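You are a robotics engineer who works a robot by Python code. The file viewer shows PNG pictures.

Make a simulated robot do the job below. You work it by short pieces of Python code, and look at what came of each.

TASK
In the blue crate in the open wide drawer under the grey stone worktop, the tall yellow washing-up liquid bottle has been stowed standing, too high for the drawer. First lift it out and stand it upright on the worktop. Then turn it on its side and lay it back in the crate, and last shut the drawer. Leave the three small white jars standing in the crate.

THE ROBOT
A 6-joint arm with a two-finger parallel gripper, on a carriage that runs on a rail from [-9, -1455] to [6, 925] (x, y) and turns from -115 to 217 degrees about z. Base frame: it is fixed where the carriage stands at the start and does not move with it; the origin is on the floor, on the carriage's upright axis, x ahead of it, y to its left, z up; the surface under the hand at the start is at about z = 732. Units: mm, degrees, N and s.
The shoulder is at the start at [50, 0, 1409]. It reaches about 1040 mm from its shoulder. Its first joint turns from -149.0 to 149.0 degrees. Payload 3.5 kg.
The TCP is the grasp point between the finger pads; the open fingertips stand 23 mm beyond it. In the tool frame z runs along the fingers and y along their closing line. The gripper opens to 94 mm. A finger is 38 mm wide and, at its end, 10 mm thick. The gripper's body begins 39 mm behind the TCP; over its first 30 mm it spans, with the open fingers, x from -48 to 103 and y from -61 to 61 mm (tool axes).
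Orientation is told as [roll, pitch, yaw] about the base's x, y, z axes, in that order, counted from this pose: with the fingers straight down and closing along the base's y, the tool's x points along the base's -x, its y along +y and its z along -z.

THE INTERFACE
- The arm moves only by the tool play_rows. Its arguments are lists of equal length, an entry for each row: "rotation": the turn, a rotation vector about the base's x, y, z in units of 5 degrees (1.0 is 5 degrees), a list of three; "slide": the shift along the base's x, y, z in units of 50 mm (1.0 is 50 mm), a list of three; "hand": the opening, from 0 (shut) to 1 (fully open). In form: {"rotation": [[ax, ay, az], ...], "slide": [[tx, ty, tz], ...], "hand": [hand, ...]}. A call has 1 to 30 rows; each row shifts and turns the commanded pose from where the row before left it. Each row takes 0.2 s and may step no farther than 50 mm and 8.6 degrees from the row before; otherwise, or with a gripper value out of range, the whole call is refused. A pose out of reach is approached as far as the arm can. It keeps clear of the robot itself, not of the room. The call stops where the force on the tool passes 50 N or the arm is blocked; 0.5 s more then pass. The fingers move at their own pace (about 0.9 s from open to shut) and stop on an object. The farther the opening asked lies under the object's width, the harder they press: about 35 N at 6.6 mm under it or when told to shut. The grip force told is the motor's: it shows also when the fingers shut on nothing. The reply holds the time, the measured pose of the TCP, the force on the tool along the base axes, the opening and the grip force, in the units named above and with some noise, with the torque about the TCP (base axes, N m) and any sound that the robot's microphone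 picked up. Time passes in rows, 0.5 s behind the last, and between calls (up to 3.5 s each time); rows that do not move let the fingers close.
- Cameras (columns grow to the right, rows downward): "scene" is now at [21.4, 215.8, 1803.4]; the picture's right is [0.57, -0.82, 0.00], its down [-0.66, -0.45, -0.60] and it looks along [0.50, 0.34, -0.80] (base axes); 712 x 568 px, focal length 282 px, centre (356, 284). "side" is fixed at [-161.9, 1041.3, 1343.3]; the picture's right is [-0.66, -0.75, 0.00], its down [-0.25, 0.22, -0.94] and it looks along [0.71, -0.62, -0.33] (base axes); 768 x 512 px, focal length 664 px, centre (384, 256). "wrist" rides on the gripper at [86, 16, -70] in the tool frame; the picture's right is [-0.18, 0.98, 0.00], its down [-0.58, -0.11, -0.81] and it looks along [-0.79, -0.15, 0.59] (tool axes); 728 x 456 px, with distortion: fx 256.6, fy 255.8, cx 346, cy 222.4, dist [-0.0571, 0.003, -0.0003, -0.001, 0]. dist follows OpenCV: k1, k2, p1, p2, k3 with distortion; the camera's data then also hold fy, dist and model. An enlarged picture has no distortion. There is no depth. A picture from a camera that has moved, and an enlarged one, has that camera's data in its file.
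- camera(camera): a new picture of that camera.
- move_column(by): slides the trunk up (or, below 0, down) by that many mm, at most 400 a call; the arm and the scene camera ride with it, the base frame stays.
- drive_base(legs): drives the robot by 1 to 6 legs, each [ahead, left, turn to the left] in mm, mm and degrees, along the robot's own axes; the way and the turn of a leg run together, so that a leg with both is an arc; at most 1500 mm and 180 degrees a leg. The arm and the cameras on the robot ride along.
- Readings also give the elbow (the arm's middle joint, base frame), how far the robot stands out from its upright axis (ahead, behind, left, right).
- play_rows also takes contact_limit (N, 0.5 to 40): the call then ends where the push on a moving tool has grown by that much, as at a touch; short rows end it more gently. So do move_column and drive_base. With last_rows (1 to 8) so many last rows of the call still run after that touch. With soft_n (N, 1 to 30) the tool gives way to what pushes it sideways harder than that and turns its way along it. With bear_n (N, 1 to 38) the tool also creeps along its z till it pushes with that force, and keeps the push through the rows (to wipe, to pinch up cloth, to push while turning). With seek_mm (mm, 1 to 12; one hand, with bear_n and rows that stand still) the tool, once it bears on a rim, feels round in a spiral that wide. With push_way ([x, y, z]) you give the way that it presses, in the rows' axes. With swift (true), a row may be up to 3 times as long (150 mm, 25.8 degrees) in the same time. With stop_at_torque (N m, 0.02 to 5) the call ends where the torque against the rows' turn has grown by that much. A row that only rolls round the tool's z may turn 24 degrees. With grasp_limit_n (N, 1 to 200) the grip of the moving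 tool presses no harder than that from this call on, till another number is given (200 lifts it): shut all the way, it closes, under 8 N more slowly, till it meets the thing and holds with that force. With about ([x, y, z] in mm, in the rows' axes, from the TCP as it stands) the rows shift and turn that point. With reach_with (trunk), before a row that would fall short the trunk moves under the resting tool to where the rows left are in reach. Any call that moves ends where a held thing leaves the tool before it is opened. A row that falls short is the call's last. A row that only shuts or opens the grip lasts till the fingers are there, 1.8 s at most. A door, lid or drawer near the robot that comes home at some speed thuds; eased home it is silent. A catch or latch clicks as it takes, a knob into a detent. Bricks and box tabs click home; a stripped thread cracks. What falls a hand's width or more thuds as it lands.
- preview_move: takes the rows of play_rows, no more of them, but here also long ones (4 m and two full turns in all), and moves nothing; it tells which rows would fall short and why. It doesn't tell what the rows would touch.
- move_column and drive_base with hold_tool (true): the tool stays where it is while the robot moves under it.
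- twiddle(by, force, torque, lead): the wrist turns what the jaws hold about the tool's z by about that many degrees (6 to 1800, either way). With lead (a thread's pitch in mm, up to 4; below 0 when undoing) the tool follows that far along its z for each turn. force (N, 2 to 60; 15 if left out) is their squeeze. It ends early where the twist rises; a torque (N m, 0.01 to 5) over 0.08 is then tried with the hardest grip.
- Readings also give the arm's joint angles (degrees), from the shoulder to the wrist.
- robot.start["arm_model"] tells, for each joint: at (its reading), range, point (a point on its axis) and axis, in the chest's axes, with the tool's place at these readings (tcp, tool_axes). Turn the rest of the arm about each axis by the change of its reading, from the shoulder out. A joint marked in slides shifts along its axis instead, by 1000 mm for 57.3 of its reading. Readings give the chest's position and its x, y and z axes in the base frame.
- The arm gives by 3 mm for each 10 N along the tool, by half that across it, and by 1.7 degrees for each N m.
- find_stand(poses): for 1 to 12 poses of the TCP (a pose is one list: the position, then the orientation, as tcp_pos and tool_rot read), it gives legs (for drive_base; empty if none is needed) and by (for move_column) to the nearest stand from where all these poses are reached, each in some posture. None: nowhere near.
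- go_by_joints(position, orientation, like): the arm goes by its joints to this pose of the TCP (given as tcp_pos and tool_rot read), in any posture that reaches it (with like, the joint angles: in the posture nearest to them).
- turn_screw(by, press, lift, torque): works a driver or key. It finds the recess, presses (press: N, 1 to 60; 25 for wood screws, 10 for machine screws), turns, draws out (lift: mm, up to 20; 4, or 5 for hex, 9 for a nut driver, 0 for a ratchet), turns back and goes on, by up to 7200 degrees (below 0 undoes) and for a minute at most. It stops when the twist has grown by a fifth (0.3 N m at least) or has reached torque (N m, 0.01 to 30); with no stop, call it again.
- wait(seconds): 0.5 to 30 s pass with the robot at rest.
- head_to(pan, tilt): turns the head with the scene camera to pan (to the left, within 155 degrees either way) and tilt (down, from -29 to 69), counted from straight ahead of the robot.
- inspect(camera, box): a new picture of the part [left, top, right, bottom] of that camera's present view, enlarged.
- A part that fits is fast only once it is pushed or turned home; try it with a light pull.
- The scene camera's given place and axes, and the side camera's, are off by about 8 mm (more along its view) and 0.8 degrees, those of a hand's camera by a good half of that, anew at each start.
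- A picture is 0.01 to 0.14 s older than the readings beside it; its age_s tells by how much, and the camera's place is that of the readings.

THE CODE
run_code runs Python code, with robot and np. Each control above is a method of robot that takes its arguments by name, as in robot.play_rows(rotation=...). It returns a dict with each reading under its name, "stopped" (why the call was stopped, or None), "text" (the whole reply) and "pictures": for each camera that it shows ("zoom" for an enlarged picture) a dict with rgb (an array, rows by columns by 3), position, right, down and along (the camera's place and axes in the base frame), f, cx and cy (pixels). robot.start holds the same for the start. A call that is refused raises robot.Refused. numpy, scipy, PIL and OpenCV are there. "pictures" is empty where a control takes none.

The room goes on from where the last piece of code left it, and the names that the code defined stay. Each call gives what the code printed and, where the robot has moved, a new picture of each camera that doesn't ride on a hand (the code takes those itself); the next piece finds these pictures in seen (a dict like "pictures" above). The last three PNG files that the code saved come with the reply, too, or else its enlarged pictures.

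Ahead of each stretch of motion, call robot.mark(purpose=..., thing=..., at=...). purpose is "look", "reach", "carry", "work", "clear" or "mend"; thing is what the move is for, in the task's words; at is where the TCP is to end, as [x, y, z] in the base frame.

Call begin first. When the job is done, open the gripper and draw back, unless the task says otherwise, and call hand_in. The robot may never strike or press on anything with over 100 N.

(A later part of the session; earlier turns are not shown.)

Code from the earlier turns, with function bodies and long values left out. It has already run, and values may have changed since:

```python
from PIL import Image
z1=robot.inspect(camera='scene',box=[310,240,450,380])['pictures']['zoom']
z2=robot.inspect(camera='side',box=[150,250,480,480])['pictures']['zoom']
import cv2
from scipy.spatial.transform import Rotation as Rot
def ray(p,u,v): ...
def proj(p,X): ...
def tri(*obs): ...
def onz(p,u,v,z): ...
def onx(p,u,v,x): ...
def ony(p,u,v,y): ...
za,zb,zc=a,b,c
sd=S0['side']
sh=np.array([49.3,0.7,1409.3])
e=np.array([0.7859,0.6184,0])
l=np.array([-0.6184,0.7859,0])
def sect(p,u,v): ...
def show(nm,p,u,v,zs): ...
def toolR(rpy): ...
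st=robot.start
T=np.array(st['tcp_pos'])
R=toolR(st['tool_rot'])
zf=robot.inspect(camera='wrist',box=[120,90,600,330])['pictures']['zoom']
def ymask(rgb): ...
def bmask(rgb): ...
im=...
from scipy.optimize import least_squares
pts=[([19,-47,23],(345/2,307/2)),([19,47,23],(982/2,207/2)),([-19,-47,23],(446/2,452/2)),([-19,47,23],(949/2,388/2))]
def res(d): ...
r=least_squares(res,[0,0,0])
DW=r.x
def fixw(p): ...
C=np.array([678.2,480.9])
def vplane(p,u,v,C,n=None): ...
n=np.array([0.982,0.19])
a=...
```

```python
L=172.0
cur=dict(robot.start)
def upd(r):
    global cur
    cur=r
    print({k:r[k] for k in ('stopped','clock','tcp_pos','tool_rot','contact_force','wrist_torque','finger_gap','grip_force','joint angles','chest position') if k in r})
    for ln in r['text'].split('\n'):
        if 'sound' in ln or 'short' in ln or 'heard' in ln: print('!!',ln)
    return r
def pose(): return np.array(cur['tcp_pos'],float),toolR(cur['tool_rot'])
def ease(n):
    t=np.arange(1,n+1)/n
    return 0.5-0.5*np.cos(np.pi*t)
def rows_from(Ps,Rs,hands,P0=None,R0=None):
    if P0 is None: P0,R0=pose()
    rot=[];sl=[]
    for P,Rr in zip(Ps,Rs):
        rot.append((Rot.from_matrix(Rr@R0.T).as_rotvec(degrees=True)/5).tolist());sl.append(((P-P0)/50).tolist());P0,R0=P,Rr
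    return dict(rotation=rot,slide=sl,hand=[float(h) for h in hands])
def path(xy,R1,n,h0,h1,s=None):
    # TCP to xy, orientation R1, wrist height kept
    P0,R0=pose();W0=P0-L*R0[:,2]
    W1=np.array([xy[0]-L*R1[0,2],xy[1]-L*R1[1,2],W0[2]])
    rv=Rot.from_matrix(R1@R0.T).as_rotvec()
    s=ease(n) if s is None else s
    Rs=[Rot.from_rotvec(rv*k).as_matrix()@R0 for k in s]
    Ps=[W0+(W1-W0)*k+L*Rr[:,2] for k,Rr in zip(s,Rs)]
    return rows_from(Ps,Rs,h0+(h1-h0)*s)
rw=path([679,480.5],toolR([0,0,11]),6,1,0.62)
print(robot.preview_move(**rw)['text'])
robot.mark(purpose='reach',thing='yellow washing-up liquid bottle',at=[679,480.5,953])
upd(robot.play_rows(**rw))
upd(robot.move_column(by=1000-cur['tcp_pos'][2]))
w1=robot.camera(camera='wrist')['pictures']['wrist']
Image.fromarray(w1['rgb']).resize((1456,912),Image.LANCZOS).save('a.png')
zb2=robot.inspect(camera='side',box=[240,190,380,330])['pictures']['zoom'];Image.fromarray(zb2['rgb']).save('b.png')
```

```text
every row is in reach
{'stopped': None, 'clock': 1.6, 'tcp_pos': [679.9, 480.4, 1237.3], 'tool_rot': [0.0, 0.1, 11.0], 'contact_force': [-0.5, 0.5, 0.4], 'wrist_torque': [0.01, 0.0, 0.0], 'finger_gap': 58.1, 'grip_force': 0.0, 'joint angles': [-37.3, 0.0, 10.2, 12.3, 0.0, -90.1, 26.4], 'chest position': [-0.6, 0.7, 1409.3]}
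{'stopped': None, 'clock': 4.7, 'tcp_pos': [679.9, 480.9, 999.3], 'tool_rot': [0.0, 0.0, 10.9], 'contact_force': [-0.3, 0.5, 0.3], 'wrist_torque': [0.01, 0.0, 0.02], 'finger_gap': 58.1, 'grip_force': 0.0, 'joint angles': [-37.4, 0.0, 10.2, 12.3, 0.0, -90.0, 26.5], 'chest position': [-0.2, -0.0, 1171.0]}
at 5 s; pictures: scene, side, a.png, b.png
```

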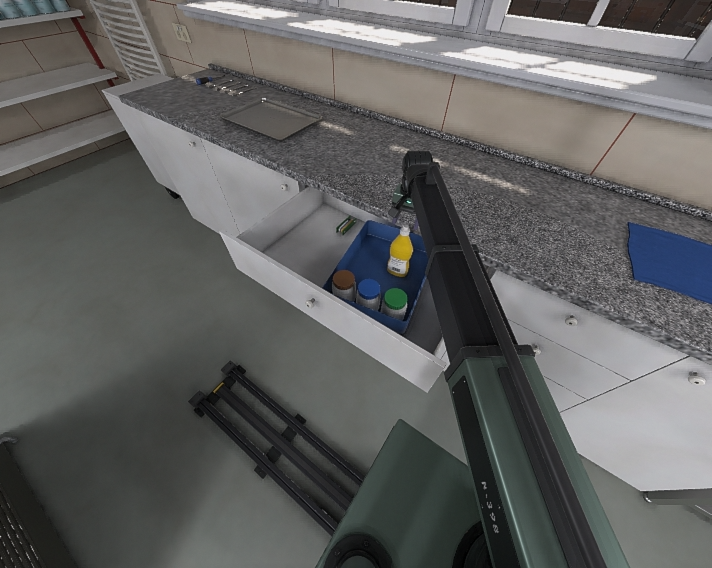

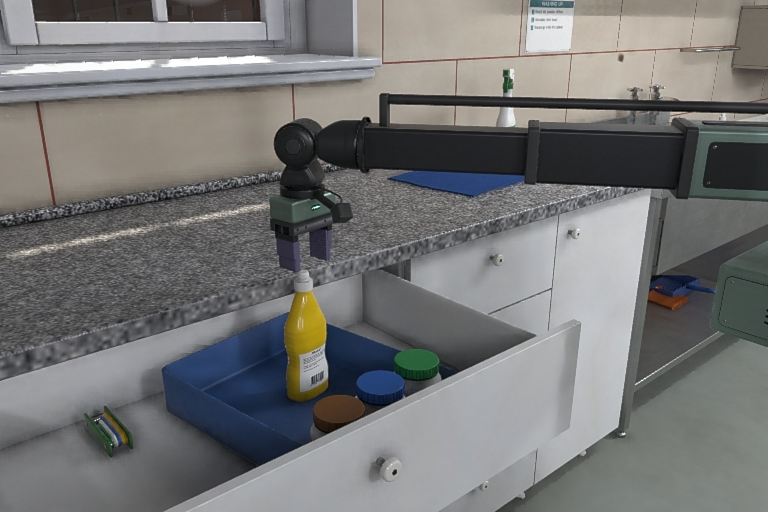

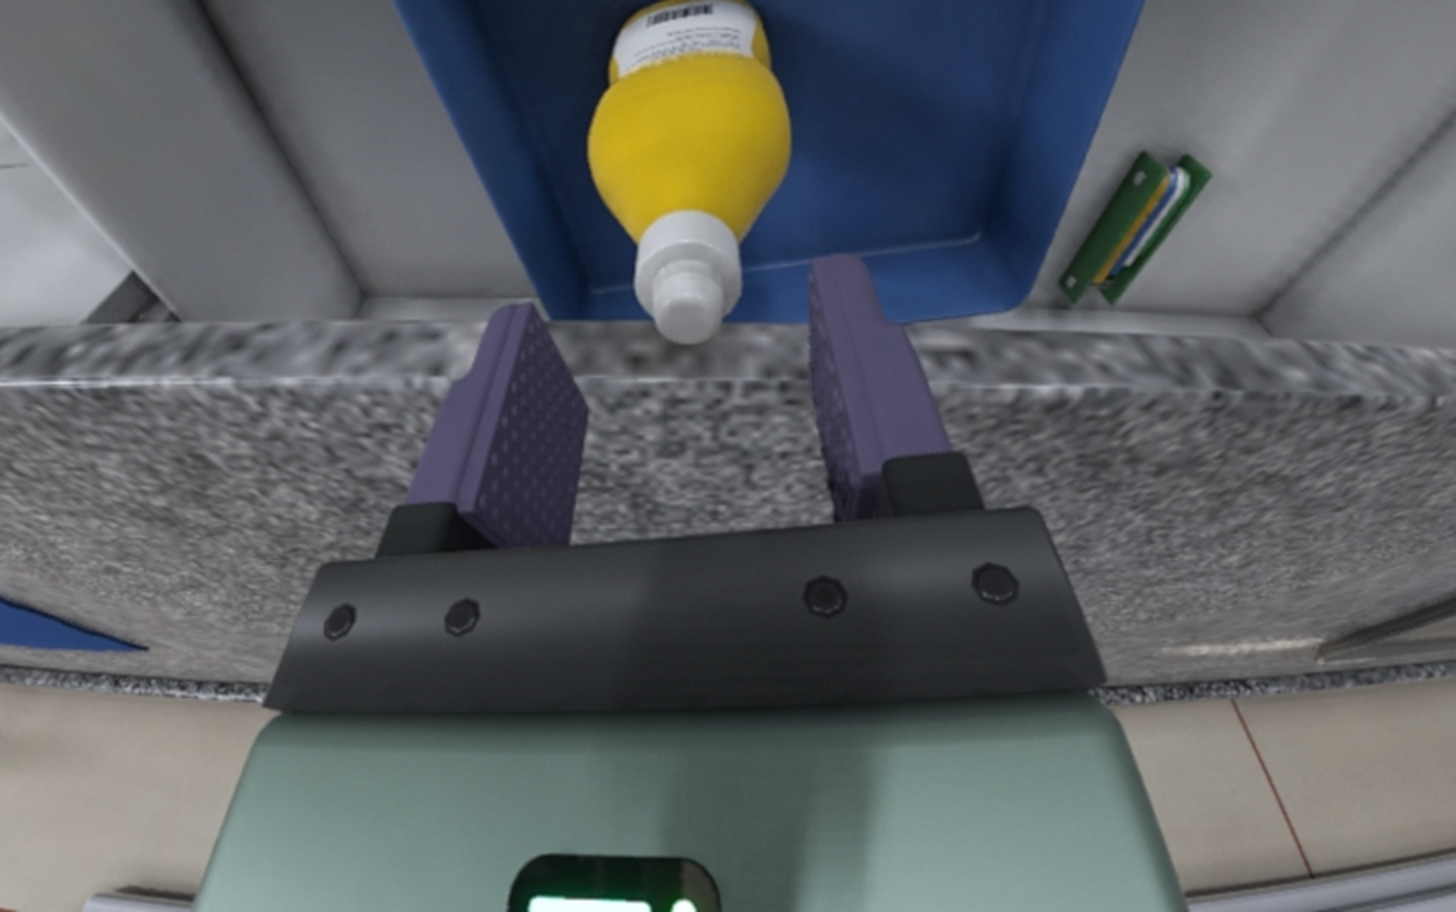

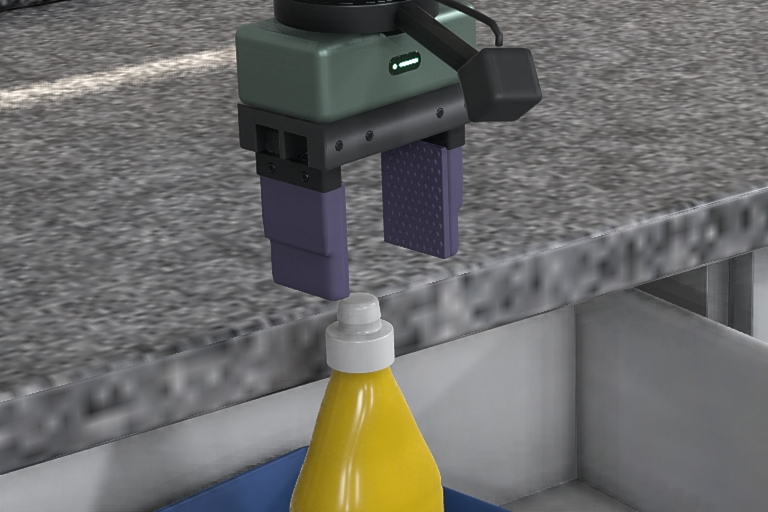

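```python
P,Rt=pose();g=58.1/2
for X,uv in [([19,-g,23],(446,258)),([-19,-g,23],(385,242)),([19,g,23],(348,296)),([-19,g+10,23],(274,283))]:
    print(X,proj(zb2,P+Rt@X),uv)
P0s=np.array(st['tcp_pos']);R0s=toolR(st['tool_rot'])
for X,uv in [([19,-47,23],(477,451)),([-19,-47,23],(413,443)),([19,47,23],(271,475)),([-19,57,23],(189,467))]:
    print(X,proj(xc,P0s+R0s@X),uv)
w1z=robot.inspect(camera='wrist',box=[240,0,460,220])['pictures']['zoom'];Image.fromarray(w1z['rgb']).save('a.png')
bz=robot.inspect(camera='side',box=[480,80,768,240])['pictures']['zoom'];Image.fromarray(bz['rgb']).save('b.png')
s1=robot.inspect(camera='scene',box=[315,200,445,340])['pictures']['zoom'];Image.fromarray(s1['rgb']).save('c.png')
print(tri((fixw(w1),344.5,159.5),(zb2,358,299)), tri((fixw(w1),344.5,159.5),(fixw(zc),287,272)))
```

```text
[19, -29.05, 23] [435.4 263.4] (446, 258)
[-19, -29.05, 23] [373.8 245.9] (385, 242)
[19, 29.05, 23] [342.3 299.9] (348, 296)
[-19, 39.05, 23] [263.2 287.2] (274, 283)
[19, -47, 23] [466.7 455.9] (477, 451)
[-19, -47, 23] [402.1 446.3] (413, 443)
[19, 47, 23] [265.3 479.1] (271, 475)
[-19, 57, 23] [179.7 470.7] (189, 467)
(array([683. , 480.4, 963. ]), array([0.7, 0.7])) (array([677.9, 480.5, 969.9]), array([0.3, 0.3]))
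at 5 s; pictures: a.png, b.png, c.png
```

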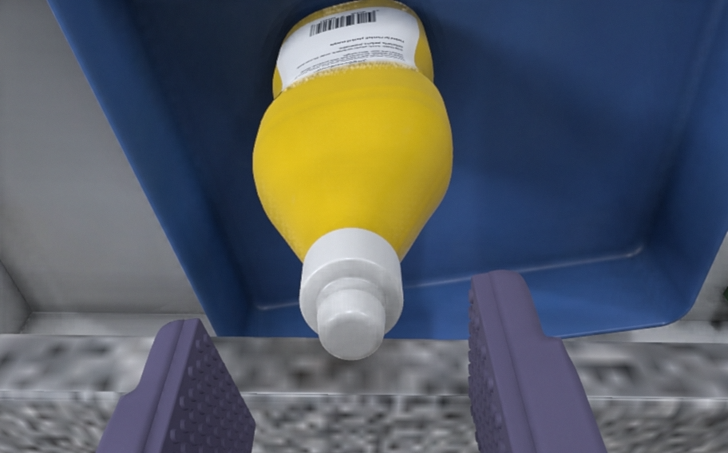

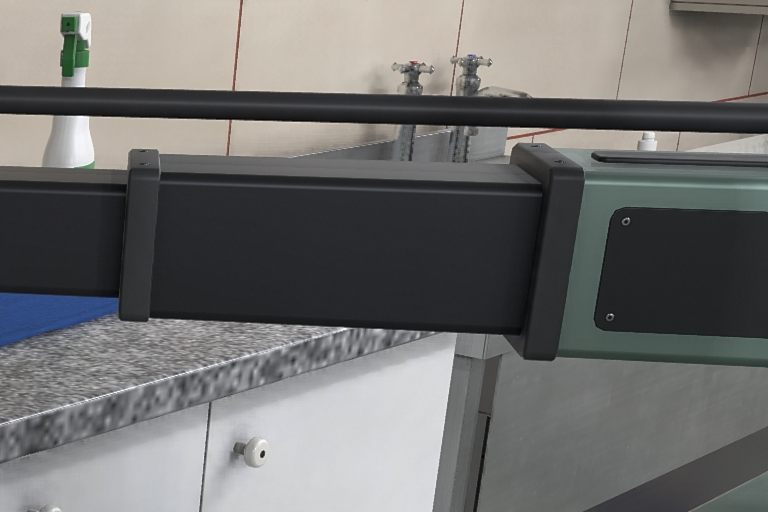

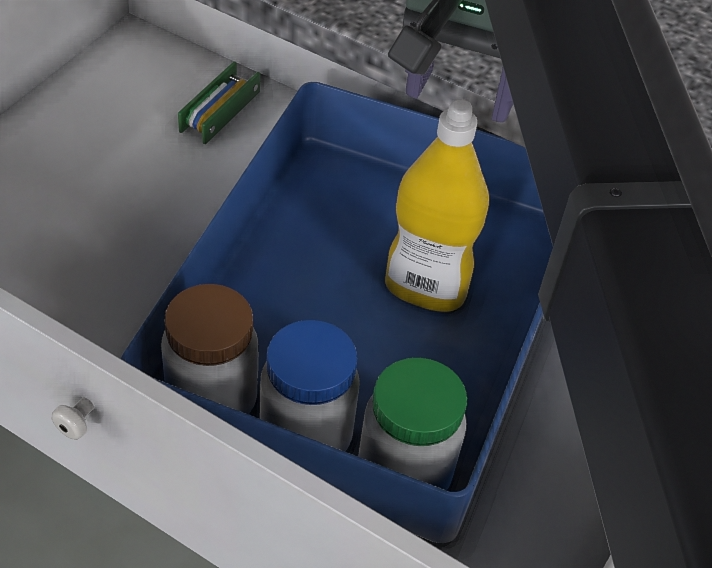

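```python
def fixs(p):
    p=dict(p);p['position']=p['position']-4.0*p['right']+1.8*p['down'];return p
print(tri((fixw(w1z),352,332),(fixs(zb2),358,299)), tri((fixw(w1z),352,332),(fixs(zb2),358,299),(s1,460,107)))
print('collar top centre',tri((fixw(w1z),352,297),(fixs(zb2),360.5,331)))
sh=np.array(cur['chest position'])+[50,0,0];ya_=np.radians(-cur['joint angles'][0]);e=np.array([np.cos(ya_),np.sin(ya_),0]);l=np.array([-e[1],e[0],0])
def showl(nm,p,u,v,ls):
    o,d=sect(p,u,v);print(nm,[(o+d*(k-o[1])/d[1]).round(1).tolist() for k in ls])
B=fixs(bz)
showl('mid bottom',B,330,326,[30,35]);showl('mid top far',B,330,158,[-30,-35]);showl('mid top near',B,330,181,[33])
showl('collar2 bottom',B,135,321,[33,38]);showl('collar2 ends',B,119,300,[38]);showl('collar2 ends',B,151,300,[38])
showl('inner bottom',B,60,295,[22,27]);showl('collar1 bottom',B,540,360,[42,47]);showl('green bottom',B,650,362,[40,45])
print('front top', tri((yb,324,437),(fixs(yc),438,313)),tri((yb,335,416),(fixs(yc),418,305)))
print('knob',tri((z1,96,409),(fixs(z2),561,495),(s1,63,428)))
```

```text
(array([686.4, 481.4, 959.5]), array([0.9, 0.9])) (array([686.3, 480.7, 957.6]), array([0.6, 2.5, 3.1]))
collar top centre (array([685.9, 481.3, 944.5]), array([0.7, 0.7]))
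mid bottom [[351.6, 30.0, -39.9], [352.3, 35.0, -38.7]]
mid top far [[353.6, -30.0, 36.8], [353.0, -35.0, 36.1]]
mid top near [[359.7, 33.0, 34.1]]
collar2 bottom [[449.2, 33.0, -41.2], [449.3, 38.0, -40.0]]
collar2 ends [[458.1, 38.0, -29.4]]
collar2 ends [[442.0, 38.0, -28.6]]
inner bottom [[488.6, 22.0, -31.5], [488.5, 27.0, -30.4]]
collar1 bottom [[251.8, 42.0, -49.6], [253.0, 47.0, -48.4]]
green bottom [[200.8, 40.0, -48.5], [202.3, 45.0, -47.3]]
front top (array([350.5, 184.2, 895.2]), array([3.8, 3.8])) (array([364.3, 184.4, 895.6]), array([4.2, 4.2]))
knob (array([322.7, 604.3, 839.3]), array([3.2, 3.4, 0.9]))
at 5 s; pictures: none, as the robot has not moved
```

```python
s2=robot.inspect(camera='scene',box=[380,190,430,240])['pictures']['zoom']
s3=robot.inspect(camera='scene',box=[330,205,420,285])['pictures']['zoom']
w2z=robot.inspect(camera='wrist',box=[480,50,640,170])['pictures']['zoom']
d2=robot.inspect(camera='side',box=[60,380,180,470])['pictures']['zoom']
def sv(n,p,k=2): Image.fromarray(p['rgb']).resize((p['rgb'].shape[1]*k,p['rgb'].shape[0]*k),Image.LANCZOS).save(n+'.png')
sv('a',s2,1)
Image.fromarray(np.vstack([np.pad(w2z['rgb'],((0,0),(0,40),(0,0))),d2['rgb']])).save('b.png');print(w2z['rgb'].shape)
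sv('c',s3,1)
```

```text
(453, 728, 3)
at 5 s; pictures: a.png, b.png, c.png
```

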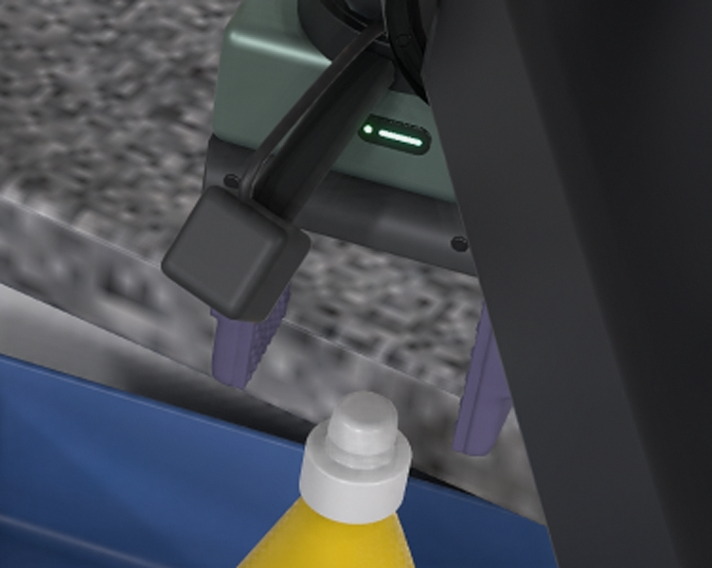

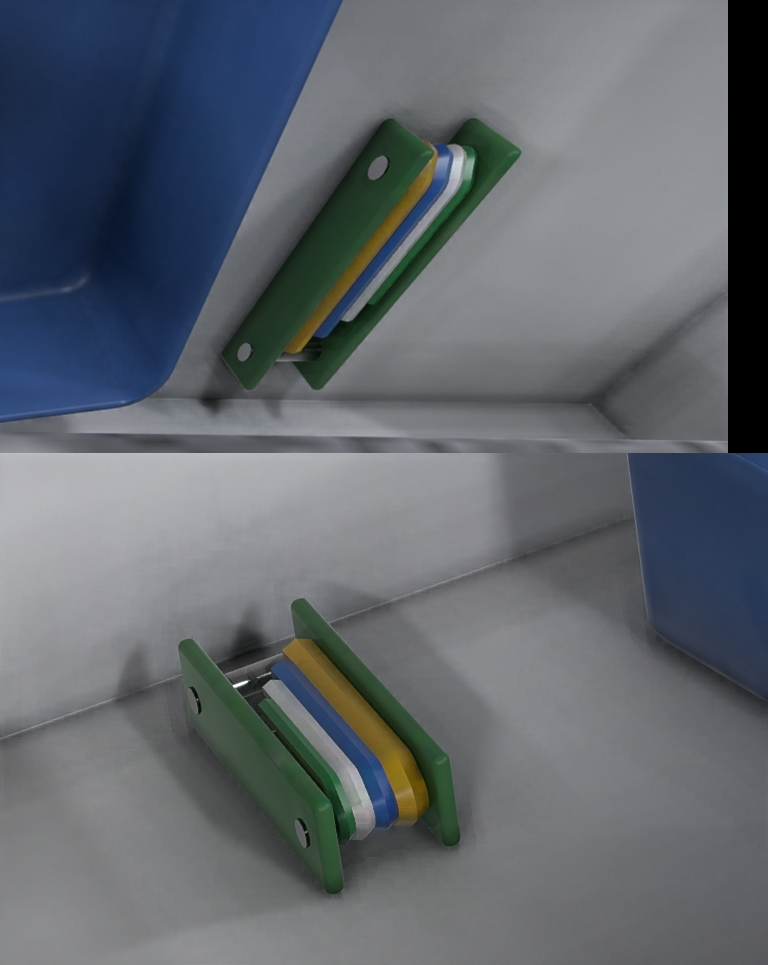

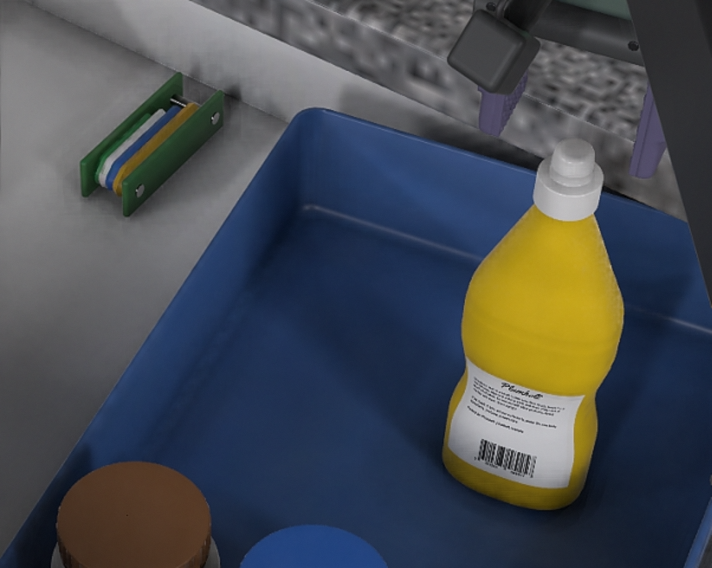

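```python
def corr(p,d):
    p=dict(p);B=np.array([p['right'],p['down'],p['along']]).T
    p['position']=np.array(p['position'])+B@d[:3]
    B2=B@Rot.from_rotvec(np.radians(d[3:])).as_matrix()
    p['right'],p['down'],p['along']=B2.T;return p
P1,R1=pose()
# (cam id, picture, u, v)
W,SC,SD=0,1,2
world={
 'captop':[(SC,za,370,129),(SD,zb,377,41),(W,zc,287,272),(W,w1z,352,332),(SC,s2,364,410),(SD,zb2,358,299)],
 'collar':[(SC,za,366,155),(SD,zb,378,70),(W,zc,284,261),(W,w1z,352,297),(SC,s2,358,455),(SD,zb2,360.5,331)],
 'barTL':[(SC,za,274,407),(SD,zb,405,400),(SC,s3,481,439),(W,w1z,376,20),(W,zc,273,92)],
 'barTR':[(SC,za,336,429),(SD,zb,448,377),(SC,s3,536,456),(W,w1z,309,35),(W,zc,227,113)],
 'labBL':[(SC,za,239,412),(SD,zb,369,450),(SC,s3,448,451)],
 'labBR':[(SC,za,374,459),(SD,zb,462,404),(SC,s3,568,487)],
 'screwF':[(W,w2z,378,168),(SC,s3,140,191),(W,zc,689,133)],
 'screwB':[(W,w2z,244,352),(SC,s3,216,119)],
 'gRF':[(W,w2z,432,152),(SC,s3,124,182),(SD,d2,443,758-453)],
 'gLF':[(W,w2z,518,152),(SC,s3,83,163),(SD,d2,325,804-453)],
 'gRB':[(W,w2z,250,386),(SC,s3,220,91),(SD,d2,299,602-453)],
 'gLB':[(W,w2z,317,386),(SC,s3,179,73),(SD,d2,186,643-453)],
 'brown':[(SC,z1,214,311),(SD,z2,437,351),(SC,s1,209,317)],
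 'blue':[(SC,z1,300,344),(SD,z2,529,293),(SC,s1,312,355)],
 'green':[(SC,z1,389,381),(SD,z2,610,242),(SC,s1,420,395)],
 'knob':[(SC,z1,96,409),(SD,z2,561,495),(SC,s1,63,428)],
 'ftR':[(SC,yb,324,437),(SD,yc,438,313)],
 'ftRi':[(SC,yb,335,416),(SD,yc,418,305)],
}
# tool-fixed points: (cam, pic, u, v, P, R)
tool={
 'scr1':[(W,zf,1116/2,692/2,P0s,R0s),(SD,xc,299,267,P0s,R0s),(SD,zb2,339,146,P1,R1),(SC,s2,231,181,P1,R1)],
 'scr2':[(W,zf,867/2,708/2,P0s,R0s),(SD,xc,340,265,P0s,R0s),(SD,zb2,369,135,P1,R1)],
 'scr3':[(W,zf,348/2,739/2,P0s,R0s),(SD,xc,434,260,P0s,R0s),(SD,zb2,440,112,P1,R1),(SC,s2,459,244,P1,R1)],
 'scr4':[(W,zf,163/2,750/2,P0s,R0s),(SD,xc,472,258,P0s,R0s)],
}
known=[(W,zf,u,v,P0s+R0s@X) for X,(u,v) in pts[:3]]+[(SD,zb2,446,258,P1+R1@[19,-g,23]),(SD,zb2,385,242,P1+R1@[-19,-g,23]),(SD,xc,477,451,P0s+R0s@[19,-47,23]),(SD,xc,413,443,P0s+R0s@[-19,-47,23]),
  (SC,s2,243,388,P1+R1@[19,g,23]),(SC,s2,454,449,P1+R1@[19,-g,23]),(W,w1z,199,320,P1+R1@[19,-g,23]),(W,w1z,472,276,P1+R1@[19,g,23]),(W,w1z,255,422,P1+R1@[-19,-g,23])]
def BA():
    wn=list(world);tn=list(tool)
    x0=[np.zeros(18)]+[tri(*[(p,u,v) for c,p,u,v in world[k]])[0] for k in wn]+[np.array([25.,0,-48]) for k in tn]
    def err(c,p,u,v,X,x,s):
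        q=corr(p,x[6*c:6*c+6]);dist=(X-q['position'])@q['along']
        return (proj(q,X)-[u,v])*dist/q['f']/s
    def f(x):
        r=[x[0:3]/4.5,x[3:6]/0.45,x[6:9]/8,x[9:12]/0.8,x[12:15]/8,x[15:18]/0.8];i=18
        for k in wn:
            for c,p,u,v in world[k]: r.append(err(c,p,u,v,x[i:i+3],x,1.0))
            i+=3
        for k in tn:
            for c,p,u,v,P_,R_ in tool[k]: r.append(err(c,p,u,v,P_+R_@x[i:i+3],x,0.8))
            i+=3
        for c,p,u,v,X in known: r.append(err(c,p,u,v,X,x,1.0))
        return np.concatenate(r)
    s=least_squares(f,np.concatenate(x0),loss='soft_l1')
    cov=np.linalg.inv(s.jac.T@s.jac);sdv=np.sqrt(np.diag(cov))
    print('rms',np.sqrt(np.mean(s.fun[18:]**2)),'max',np.abs(s.fun[18:]).max())
    for j,nm in enumerate(['wrist','scene','side']): print(nm,s.x[6*j:6*j+3],np.round(s.x[6*j+3:6*j+6],2).tolist())
    for j,k in enumerate(wn+tn): print(k,s.x[18+3*j:21+3*j],sdv[18+3*j:21+3*j])
    return s.x[:18].reshape(3,6)
CAL=BA()
fw=lambda p:corr(p,CAL[0]);fc=lambda p:corr(p,CAL[1]);fs=lambda p:corr(p,CAL[2])
```

```text
rms 0.4525332122349949 max 1.9219836376204762
wrist [ 1.2 -0.5  4.4] [-0.54, 0.24, -0.17]
scene [-8.2  7.4  5. ] [0.7, 0.54, -0.36]
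side [-0.7  1.6 -3.1] [-0.05, -0.18, -0.01]
captop [686.  482.7 959.4] [1.2 0.7 1.1]
collar [686.4 482.2 943.7] [1.1 0.7 1.1]
barTL [661.1 492.5 779.4] [1.1 0.8 1.4]
barTR [666.3 463.  779.8] [1.2 0.9 1.6]
labBL [664.  511.5 756.2] [2.  1.1 2.4]
labBR [678.7 446.9 753.4] [1.9 1.  2.1]
screwF [743.4 772.5 744.8] [2.2 2.2 2.7]
screwB [824.5 773.  745.1] [3.8 3.6 4.2]
gRF [731.5 774.8 758.9] [1.7 1.2 1.4]
gLF [731.3 805.5 758.7] [1.8 1.2 1.4]
gRB [834.1 776.4 758.1] [2.1 1.3 1.5]
gLB [834.  807.5 757.8] [2.1 1.3 1.5]
brown [471.6 575.5 844.9] [1.4 1.4 1.8]
blue [488.  487.2 844.6] [1.3 1.3 1.7]
green [503.1 398.5 844.7] [1.6 1.3 1.8]
knob [326.5 604.5 838.4] [1.4 2.  2.3]
ftR [353.  185.8 895.9] [1.9 2.1 1.8]
ftRi [366.9 185.9 896.3] [1.9 2.  1.8]
scr1 [ 26.3  40.1 -47.7] [1.1 0.8 0.8]
scr2 [ 26.6  22.5 -47.8] [1.4 0.9 0.8]
scr3 [ 26.  -21.1 -47.5] [1.2 0.9 0.8]
scr4 [ 27.3 -37.9 -47.7] [4.7 4.4 1.2]
at 5 s; pictures: none, as the robot has not moved
```

```python
for z in (938,941,944):
    print(z,onz(fw(w1),50,192,z),onz(fw(w1),330,189.5,z),onz(fw(w1),600,197,z),' side',onz(fs(z2),5,148,z),onz(fs(yc),5,106,z),'scene',onz(fc(za),380,72,z),onz(fc(ya),560,96,z))
robot.mark(purpose='reach',thing='yellow washing-up liquid bottle',at=[686,482.5,949])
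upd(robot.play_rows(**path([686,482.5],toolR([0,0,11]),2,0.62,0.62)))
upd(robot.move_column(by=949-cur['tcp_pos'][2]))
upd(robot.play_rows(rotation=[[0,0,0]],slide=[[0,0,0]],hand=[0]))
w2=robot.camera(camera='wrist')['pictures']['wrist'];sv('a',w2)
zb3=robot.inspect(camera='side',box=[240,220,380,360])['pictures']['zoom'];sv('b',zb3,1)
```

```text
938 [735.3 250.9 938. ] [733.  471.8 938. ] [737.2 685.4 938. ]  side [732.7 729.8 938. ] [733.2 195.3 938. ] scene [734.4 501.9 938. ] [736.  830.9 938. ]
941 [732.  256.3 941. ] [729.8 472.  941. ] [733.9 680.6 941. ]  side [726.  732.2 941. ] [726.6 201.6 941. ] scene [731.9 500.9 941. ] [733.4 828.8 941. ]
944 [728.7 261.7 944. ] [726.6 472.3 944. ] [730.6 675.8 944. ]  side [719.4 734.5 944. ] [719.9 207.9 944. ] scene [729.4 499.9 944. ] [730.9 826.7 944. ]
{'stopped': None, 'clock': 5.3, 'tcp_pos': [686.3, 482.2, 999.9], 'tool_rot': [0.0, 0.0, 10.9], 'contact_force': [0.3, -0.6, -0.1], 'wrist_torque': [0.0, 0.01, -0.01], 'finger_gap': 58.1, 'grip_force': 0.2, 'joint angles': [-37.2, 0.0, 10.3, 12.5, 0.0, -90.0, 26.3], 'chest position': [-0.1, -0.0, 1171.4]}
{'stopped': None, 'clock': 6.3, 'tcp_pos': [687.0, 482.0, 947.8], 'tool_rot': [0.0, 0.0, 10.9], 'contact_force': [0.4, -0.3, 1.1], 'wrist_torque': [0.01, 0.03, -0.02], 'finger_gap': 58.1, 'grip_force': 0.2, 'joint angles': [-37.2, 0.0, 10.3, 12.5, 0.0, -90.0, 26.3], 'chest position': [-0.5, 1.3, 1119.5]}
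{'stopped': None, 'clock': 7.2, 'tcp_pos': [685.6, 482.0, 948.6], 'tool_rot': [0.1, 0.0, 10.9], 'contact_force': [1.0, -0.1, 0.8], 'wrist_torque': [0.06, 0.02, -0.02], 'finger_gap': 30.1, 'grip_force': 34.6, 'joint angles': [-37.2, 0.0, 10.3, 12.5, 0.0, -90.0, 26.3], 'chest position': [-0.1, -0.6, 1120.6]}
at 7 s; pictures: scene, side, a.png, b.png
```

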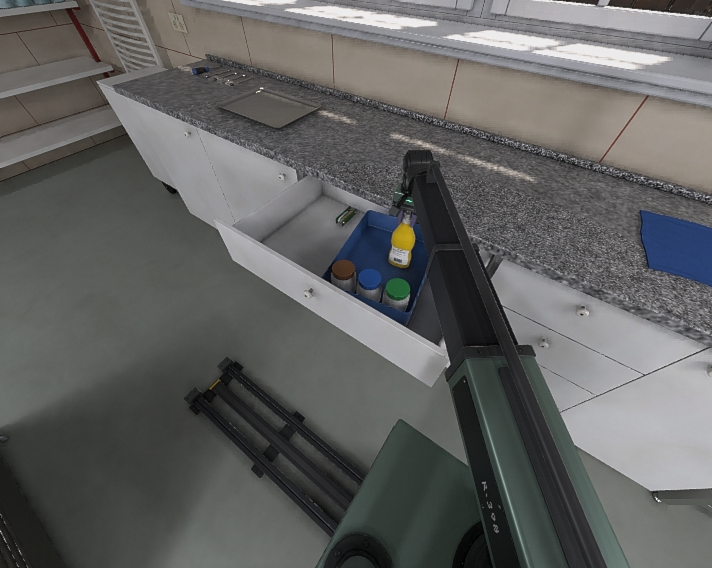

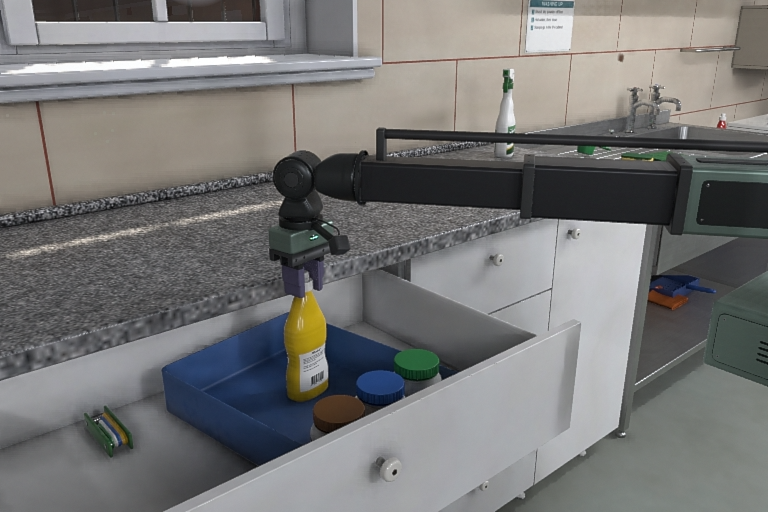

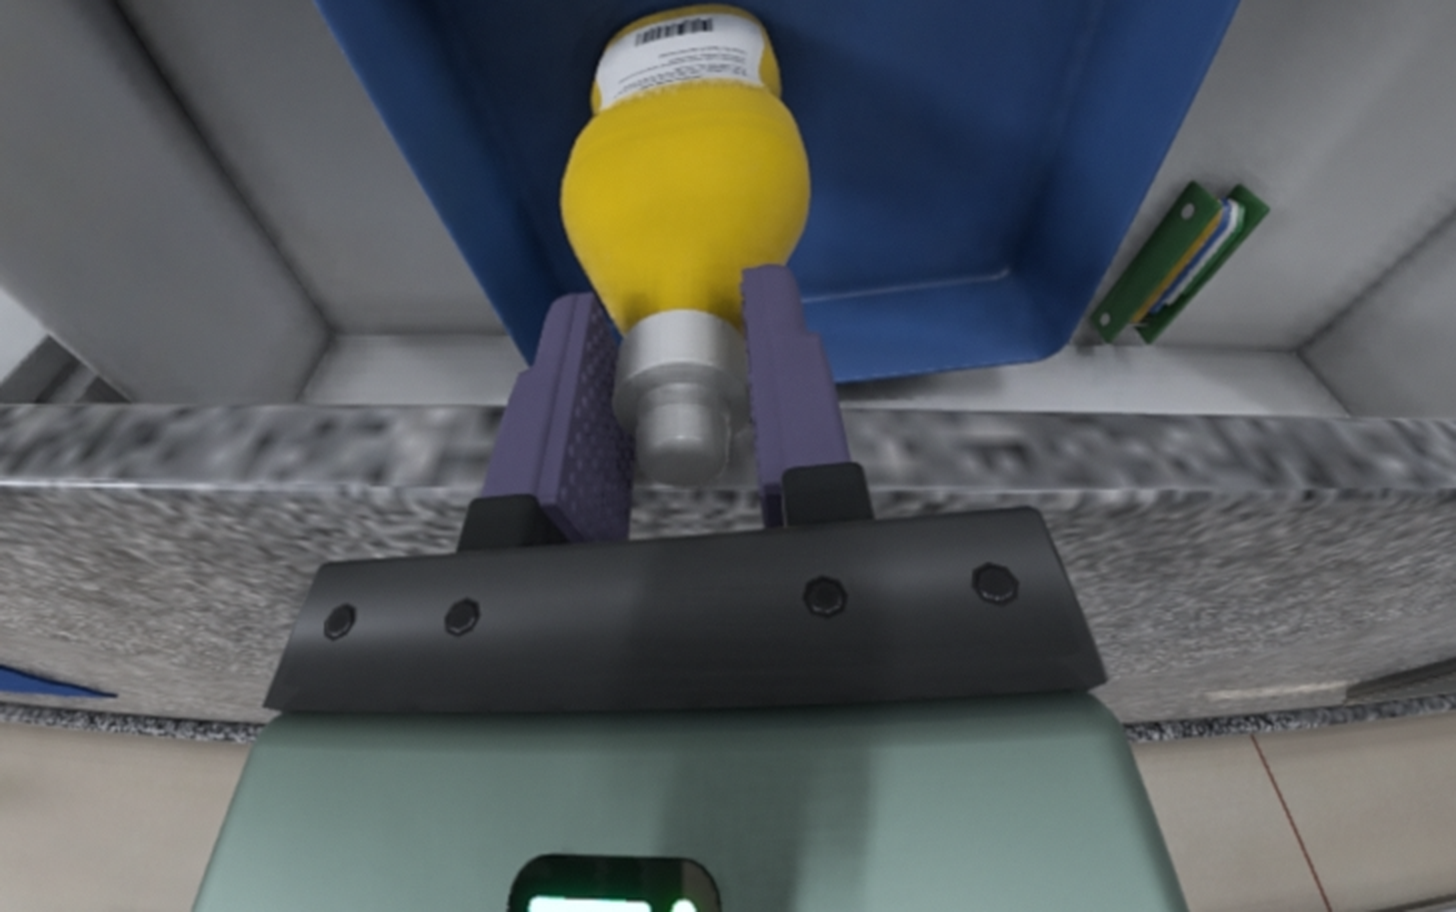

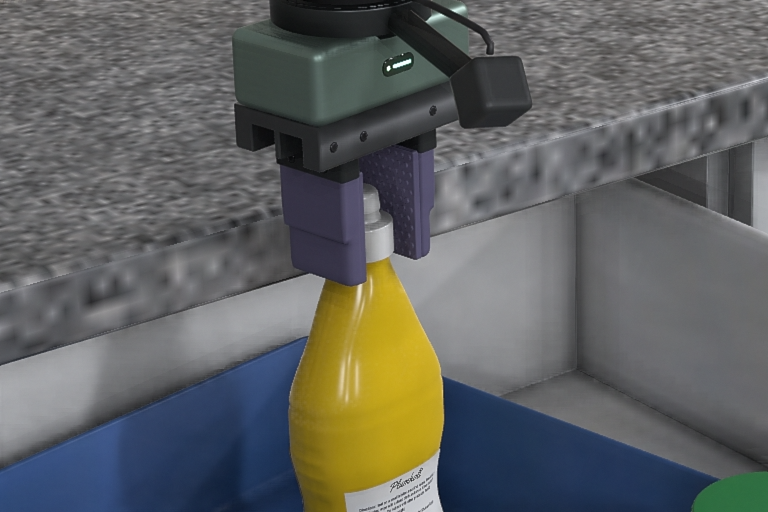

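```python
zgrasp=948.4
robot.mark(purpose='carry',thing='yellow washing-up liquid bottle',at=[820,410,1155])
upd(robot.move_column(by=232))
w3=robot.camera(camera='wrist')['pictures']['wrist'];sv('a',w3)
if cur['stopped'] is None and cur['finger_gap']>27:
    zb4=robot.inspect(camera='side',box=[220,90,420,310])['pictures']['zoom'];sv('b',zb4,1)
    s4=robot.inspect(camera='scene',box=[320,240,450,380])['pictures']['zoom'];sv('c',s4,1)
    rw=path([820,410],toolR([0,0,-79.7]),18,0,0)
    print(robot.preview_move(**rw)['text'])
```

```text
{'stopped': None, 'clock': 10.2, 'tcp_pos': [685.8, 482.6, 1181.0], 'tool_rot': [0.0, 0.0, 10.9], 'contact_force': [-0.4, 1.0, -2.4], 'wrist_torque': [-0.01, -0.02, 0.01], 'finger_gap': 30.1, 'grip_force': 35.0, 'joint angles': [-37.2, 0.0, 10.3, 12.5, 0.0, -90.0, 26.3], 'chest position': [0.5, -1.0, 1354.7]}
every row is in reach
at 10 s; pictures: scene, side, a.png, b.png, c.png
```

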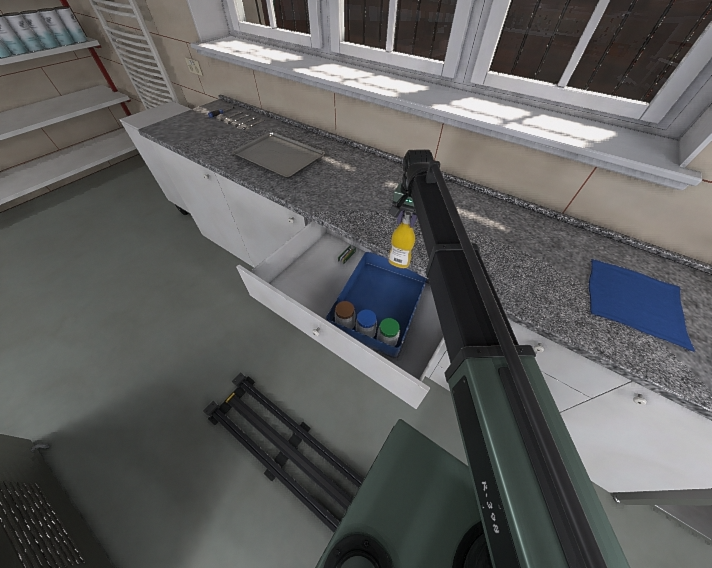

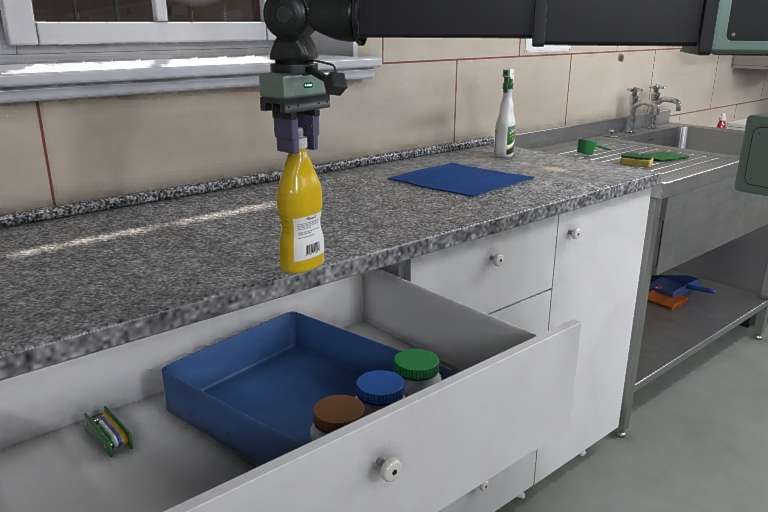

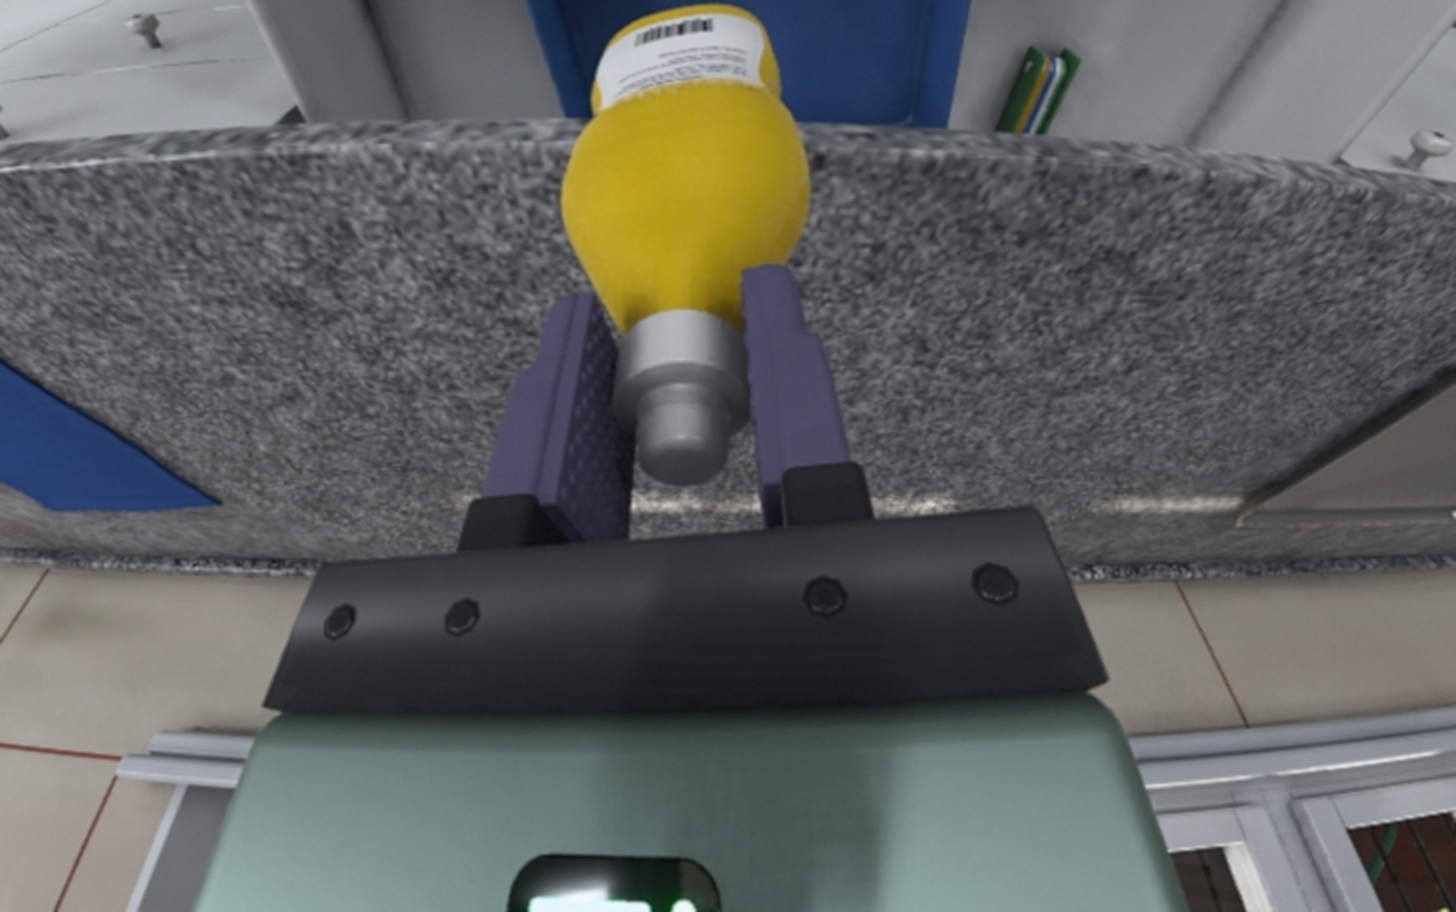

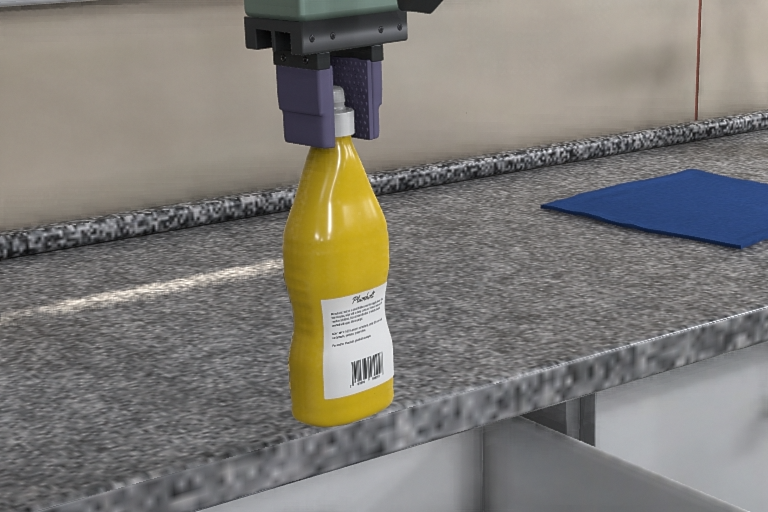

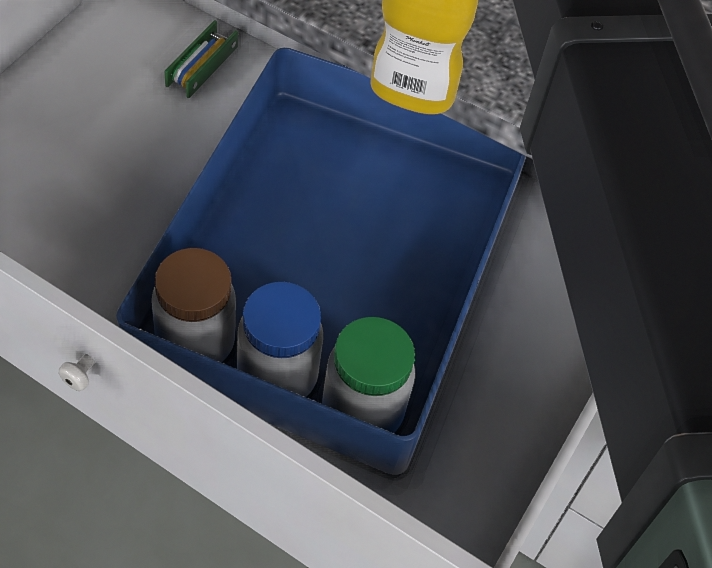

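```python
sdA=robot.inspect(camera='side',box=[150,290,470,480])['pictures']['zoom']
upd(robot.play_rows(**rw))
upd(robot.move_column(by=-36,contact_limit=4))
print(cur['text'])
w4=robot.camera(camera='wrist')['pictures']['wrist'];sv('a',w4)
zb5=robot.inspect(camera='side',box=[190,90,370,280])['pictures']['zoom'];sv('b',zb5,1)
s5=robot.inspect(camera='scene',box=[400,170,490,270])['pictures']['zoom'];sv('c',s5,1)
```

```text
{'stopped': None, 'clock': 14.4, 'tcp_pos': [820.0, 410.2, 1181.4], 'tool_rot': [0.0, -0.2, -79.4], 'contact_force': [0.1, 0.0, -2.5], 'wrist_torque': [0.02, 0.0, 0.01], 'finger_gap': 30.1, 'grip_force': 35.0, 'joint angles': [-28.1, 0.0, 13.4, 13.6, -0.1, -90.0, 107.5], 'chest position': [1.2, 0.6, 1352.8]}
{'stopped': 'the force on the tool changed by as much as was asked; the commanded pose is now the measured one', 'clock': 16.9, 'tcp_pos': [818.5, 410.1, 1154.1], 'tool_rot': [0.0, -0.2, -79.4], 'contact_force': [-0.5, 0.2, -2.8], 'wrist_torque': [0.0, 0.01, -0.01], 'finger_gap': 30.1, 'grip_force': 35.5, 'joint angles': [-28.1, 0.0, 13.4, 13.6, -0.1, -90.0, 107.5], 'chest position': [-0.1, -0.2, 1326.6]}
clock: 16.9
tcp_pos: [818.5, 410.1, 1154.1]
tool_rot: [0.0, -0.2, -79.4]
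contact_force: [-0.5, 0.2, -2.8]
wrist_torque: [0.0, 0.01, -0.01]
finger_gap: 30.1
grip_force: 35.5
joint angles: [-28.1, 0.0, 13.4, 13.6, -0.1, -90.0, 107.5]
elbow: [729.7, 363.2, 1327.2]
trunk travel left (down, up): [-850.0, 120.0]
robot x, y, heading: [-3.0, -0.7, 0.0]
stands out: [871.0, 287.0, 1136.0, 1665.0]
chest position: [-0.1, -0.2, 1326.6]
chest axes: [[1.0, 0.0, 0.0002], [0.0, 1.0, 0.0], [-0.0002, 0.0, 1.0]]
head pan, tilt: [34.7, 52.8]
stopped: the force on the tool changed by as much as was asked; the commanded pose is now the measured one
at 17 s; pictures: scene, side, a.png, b.png, c.png
```

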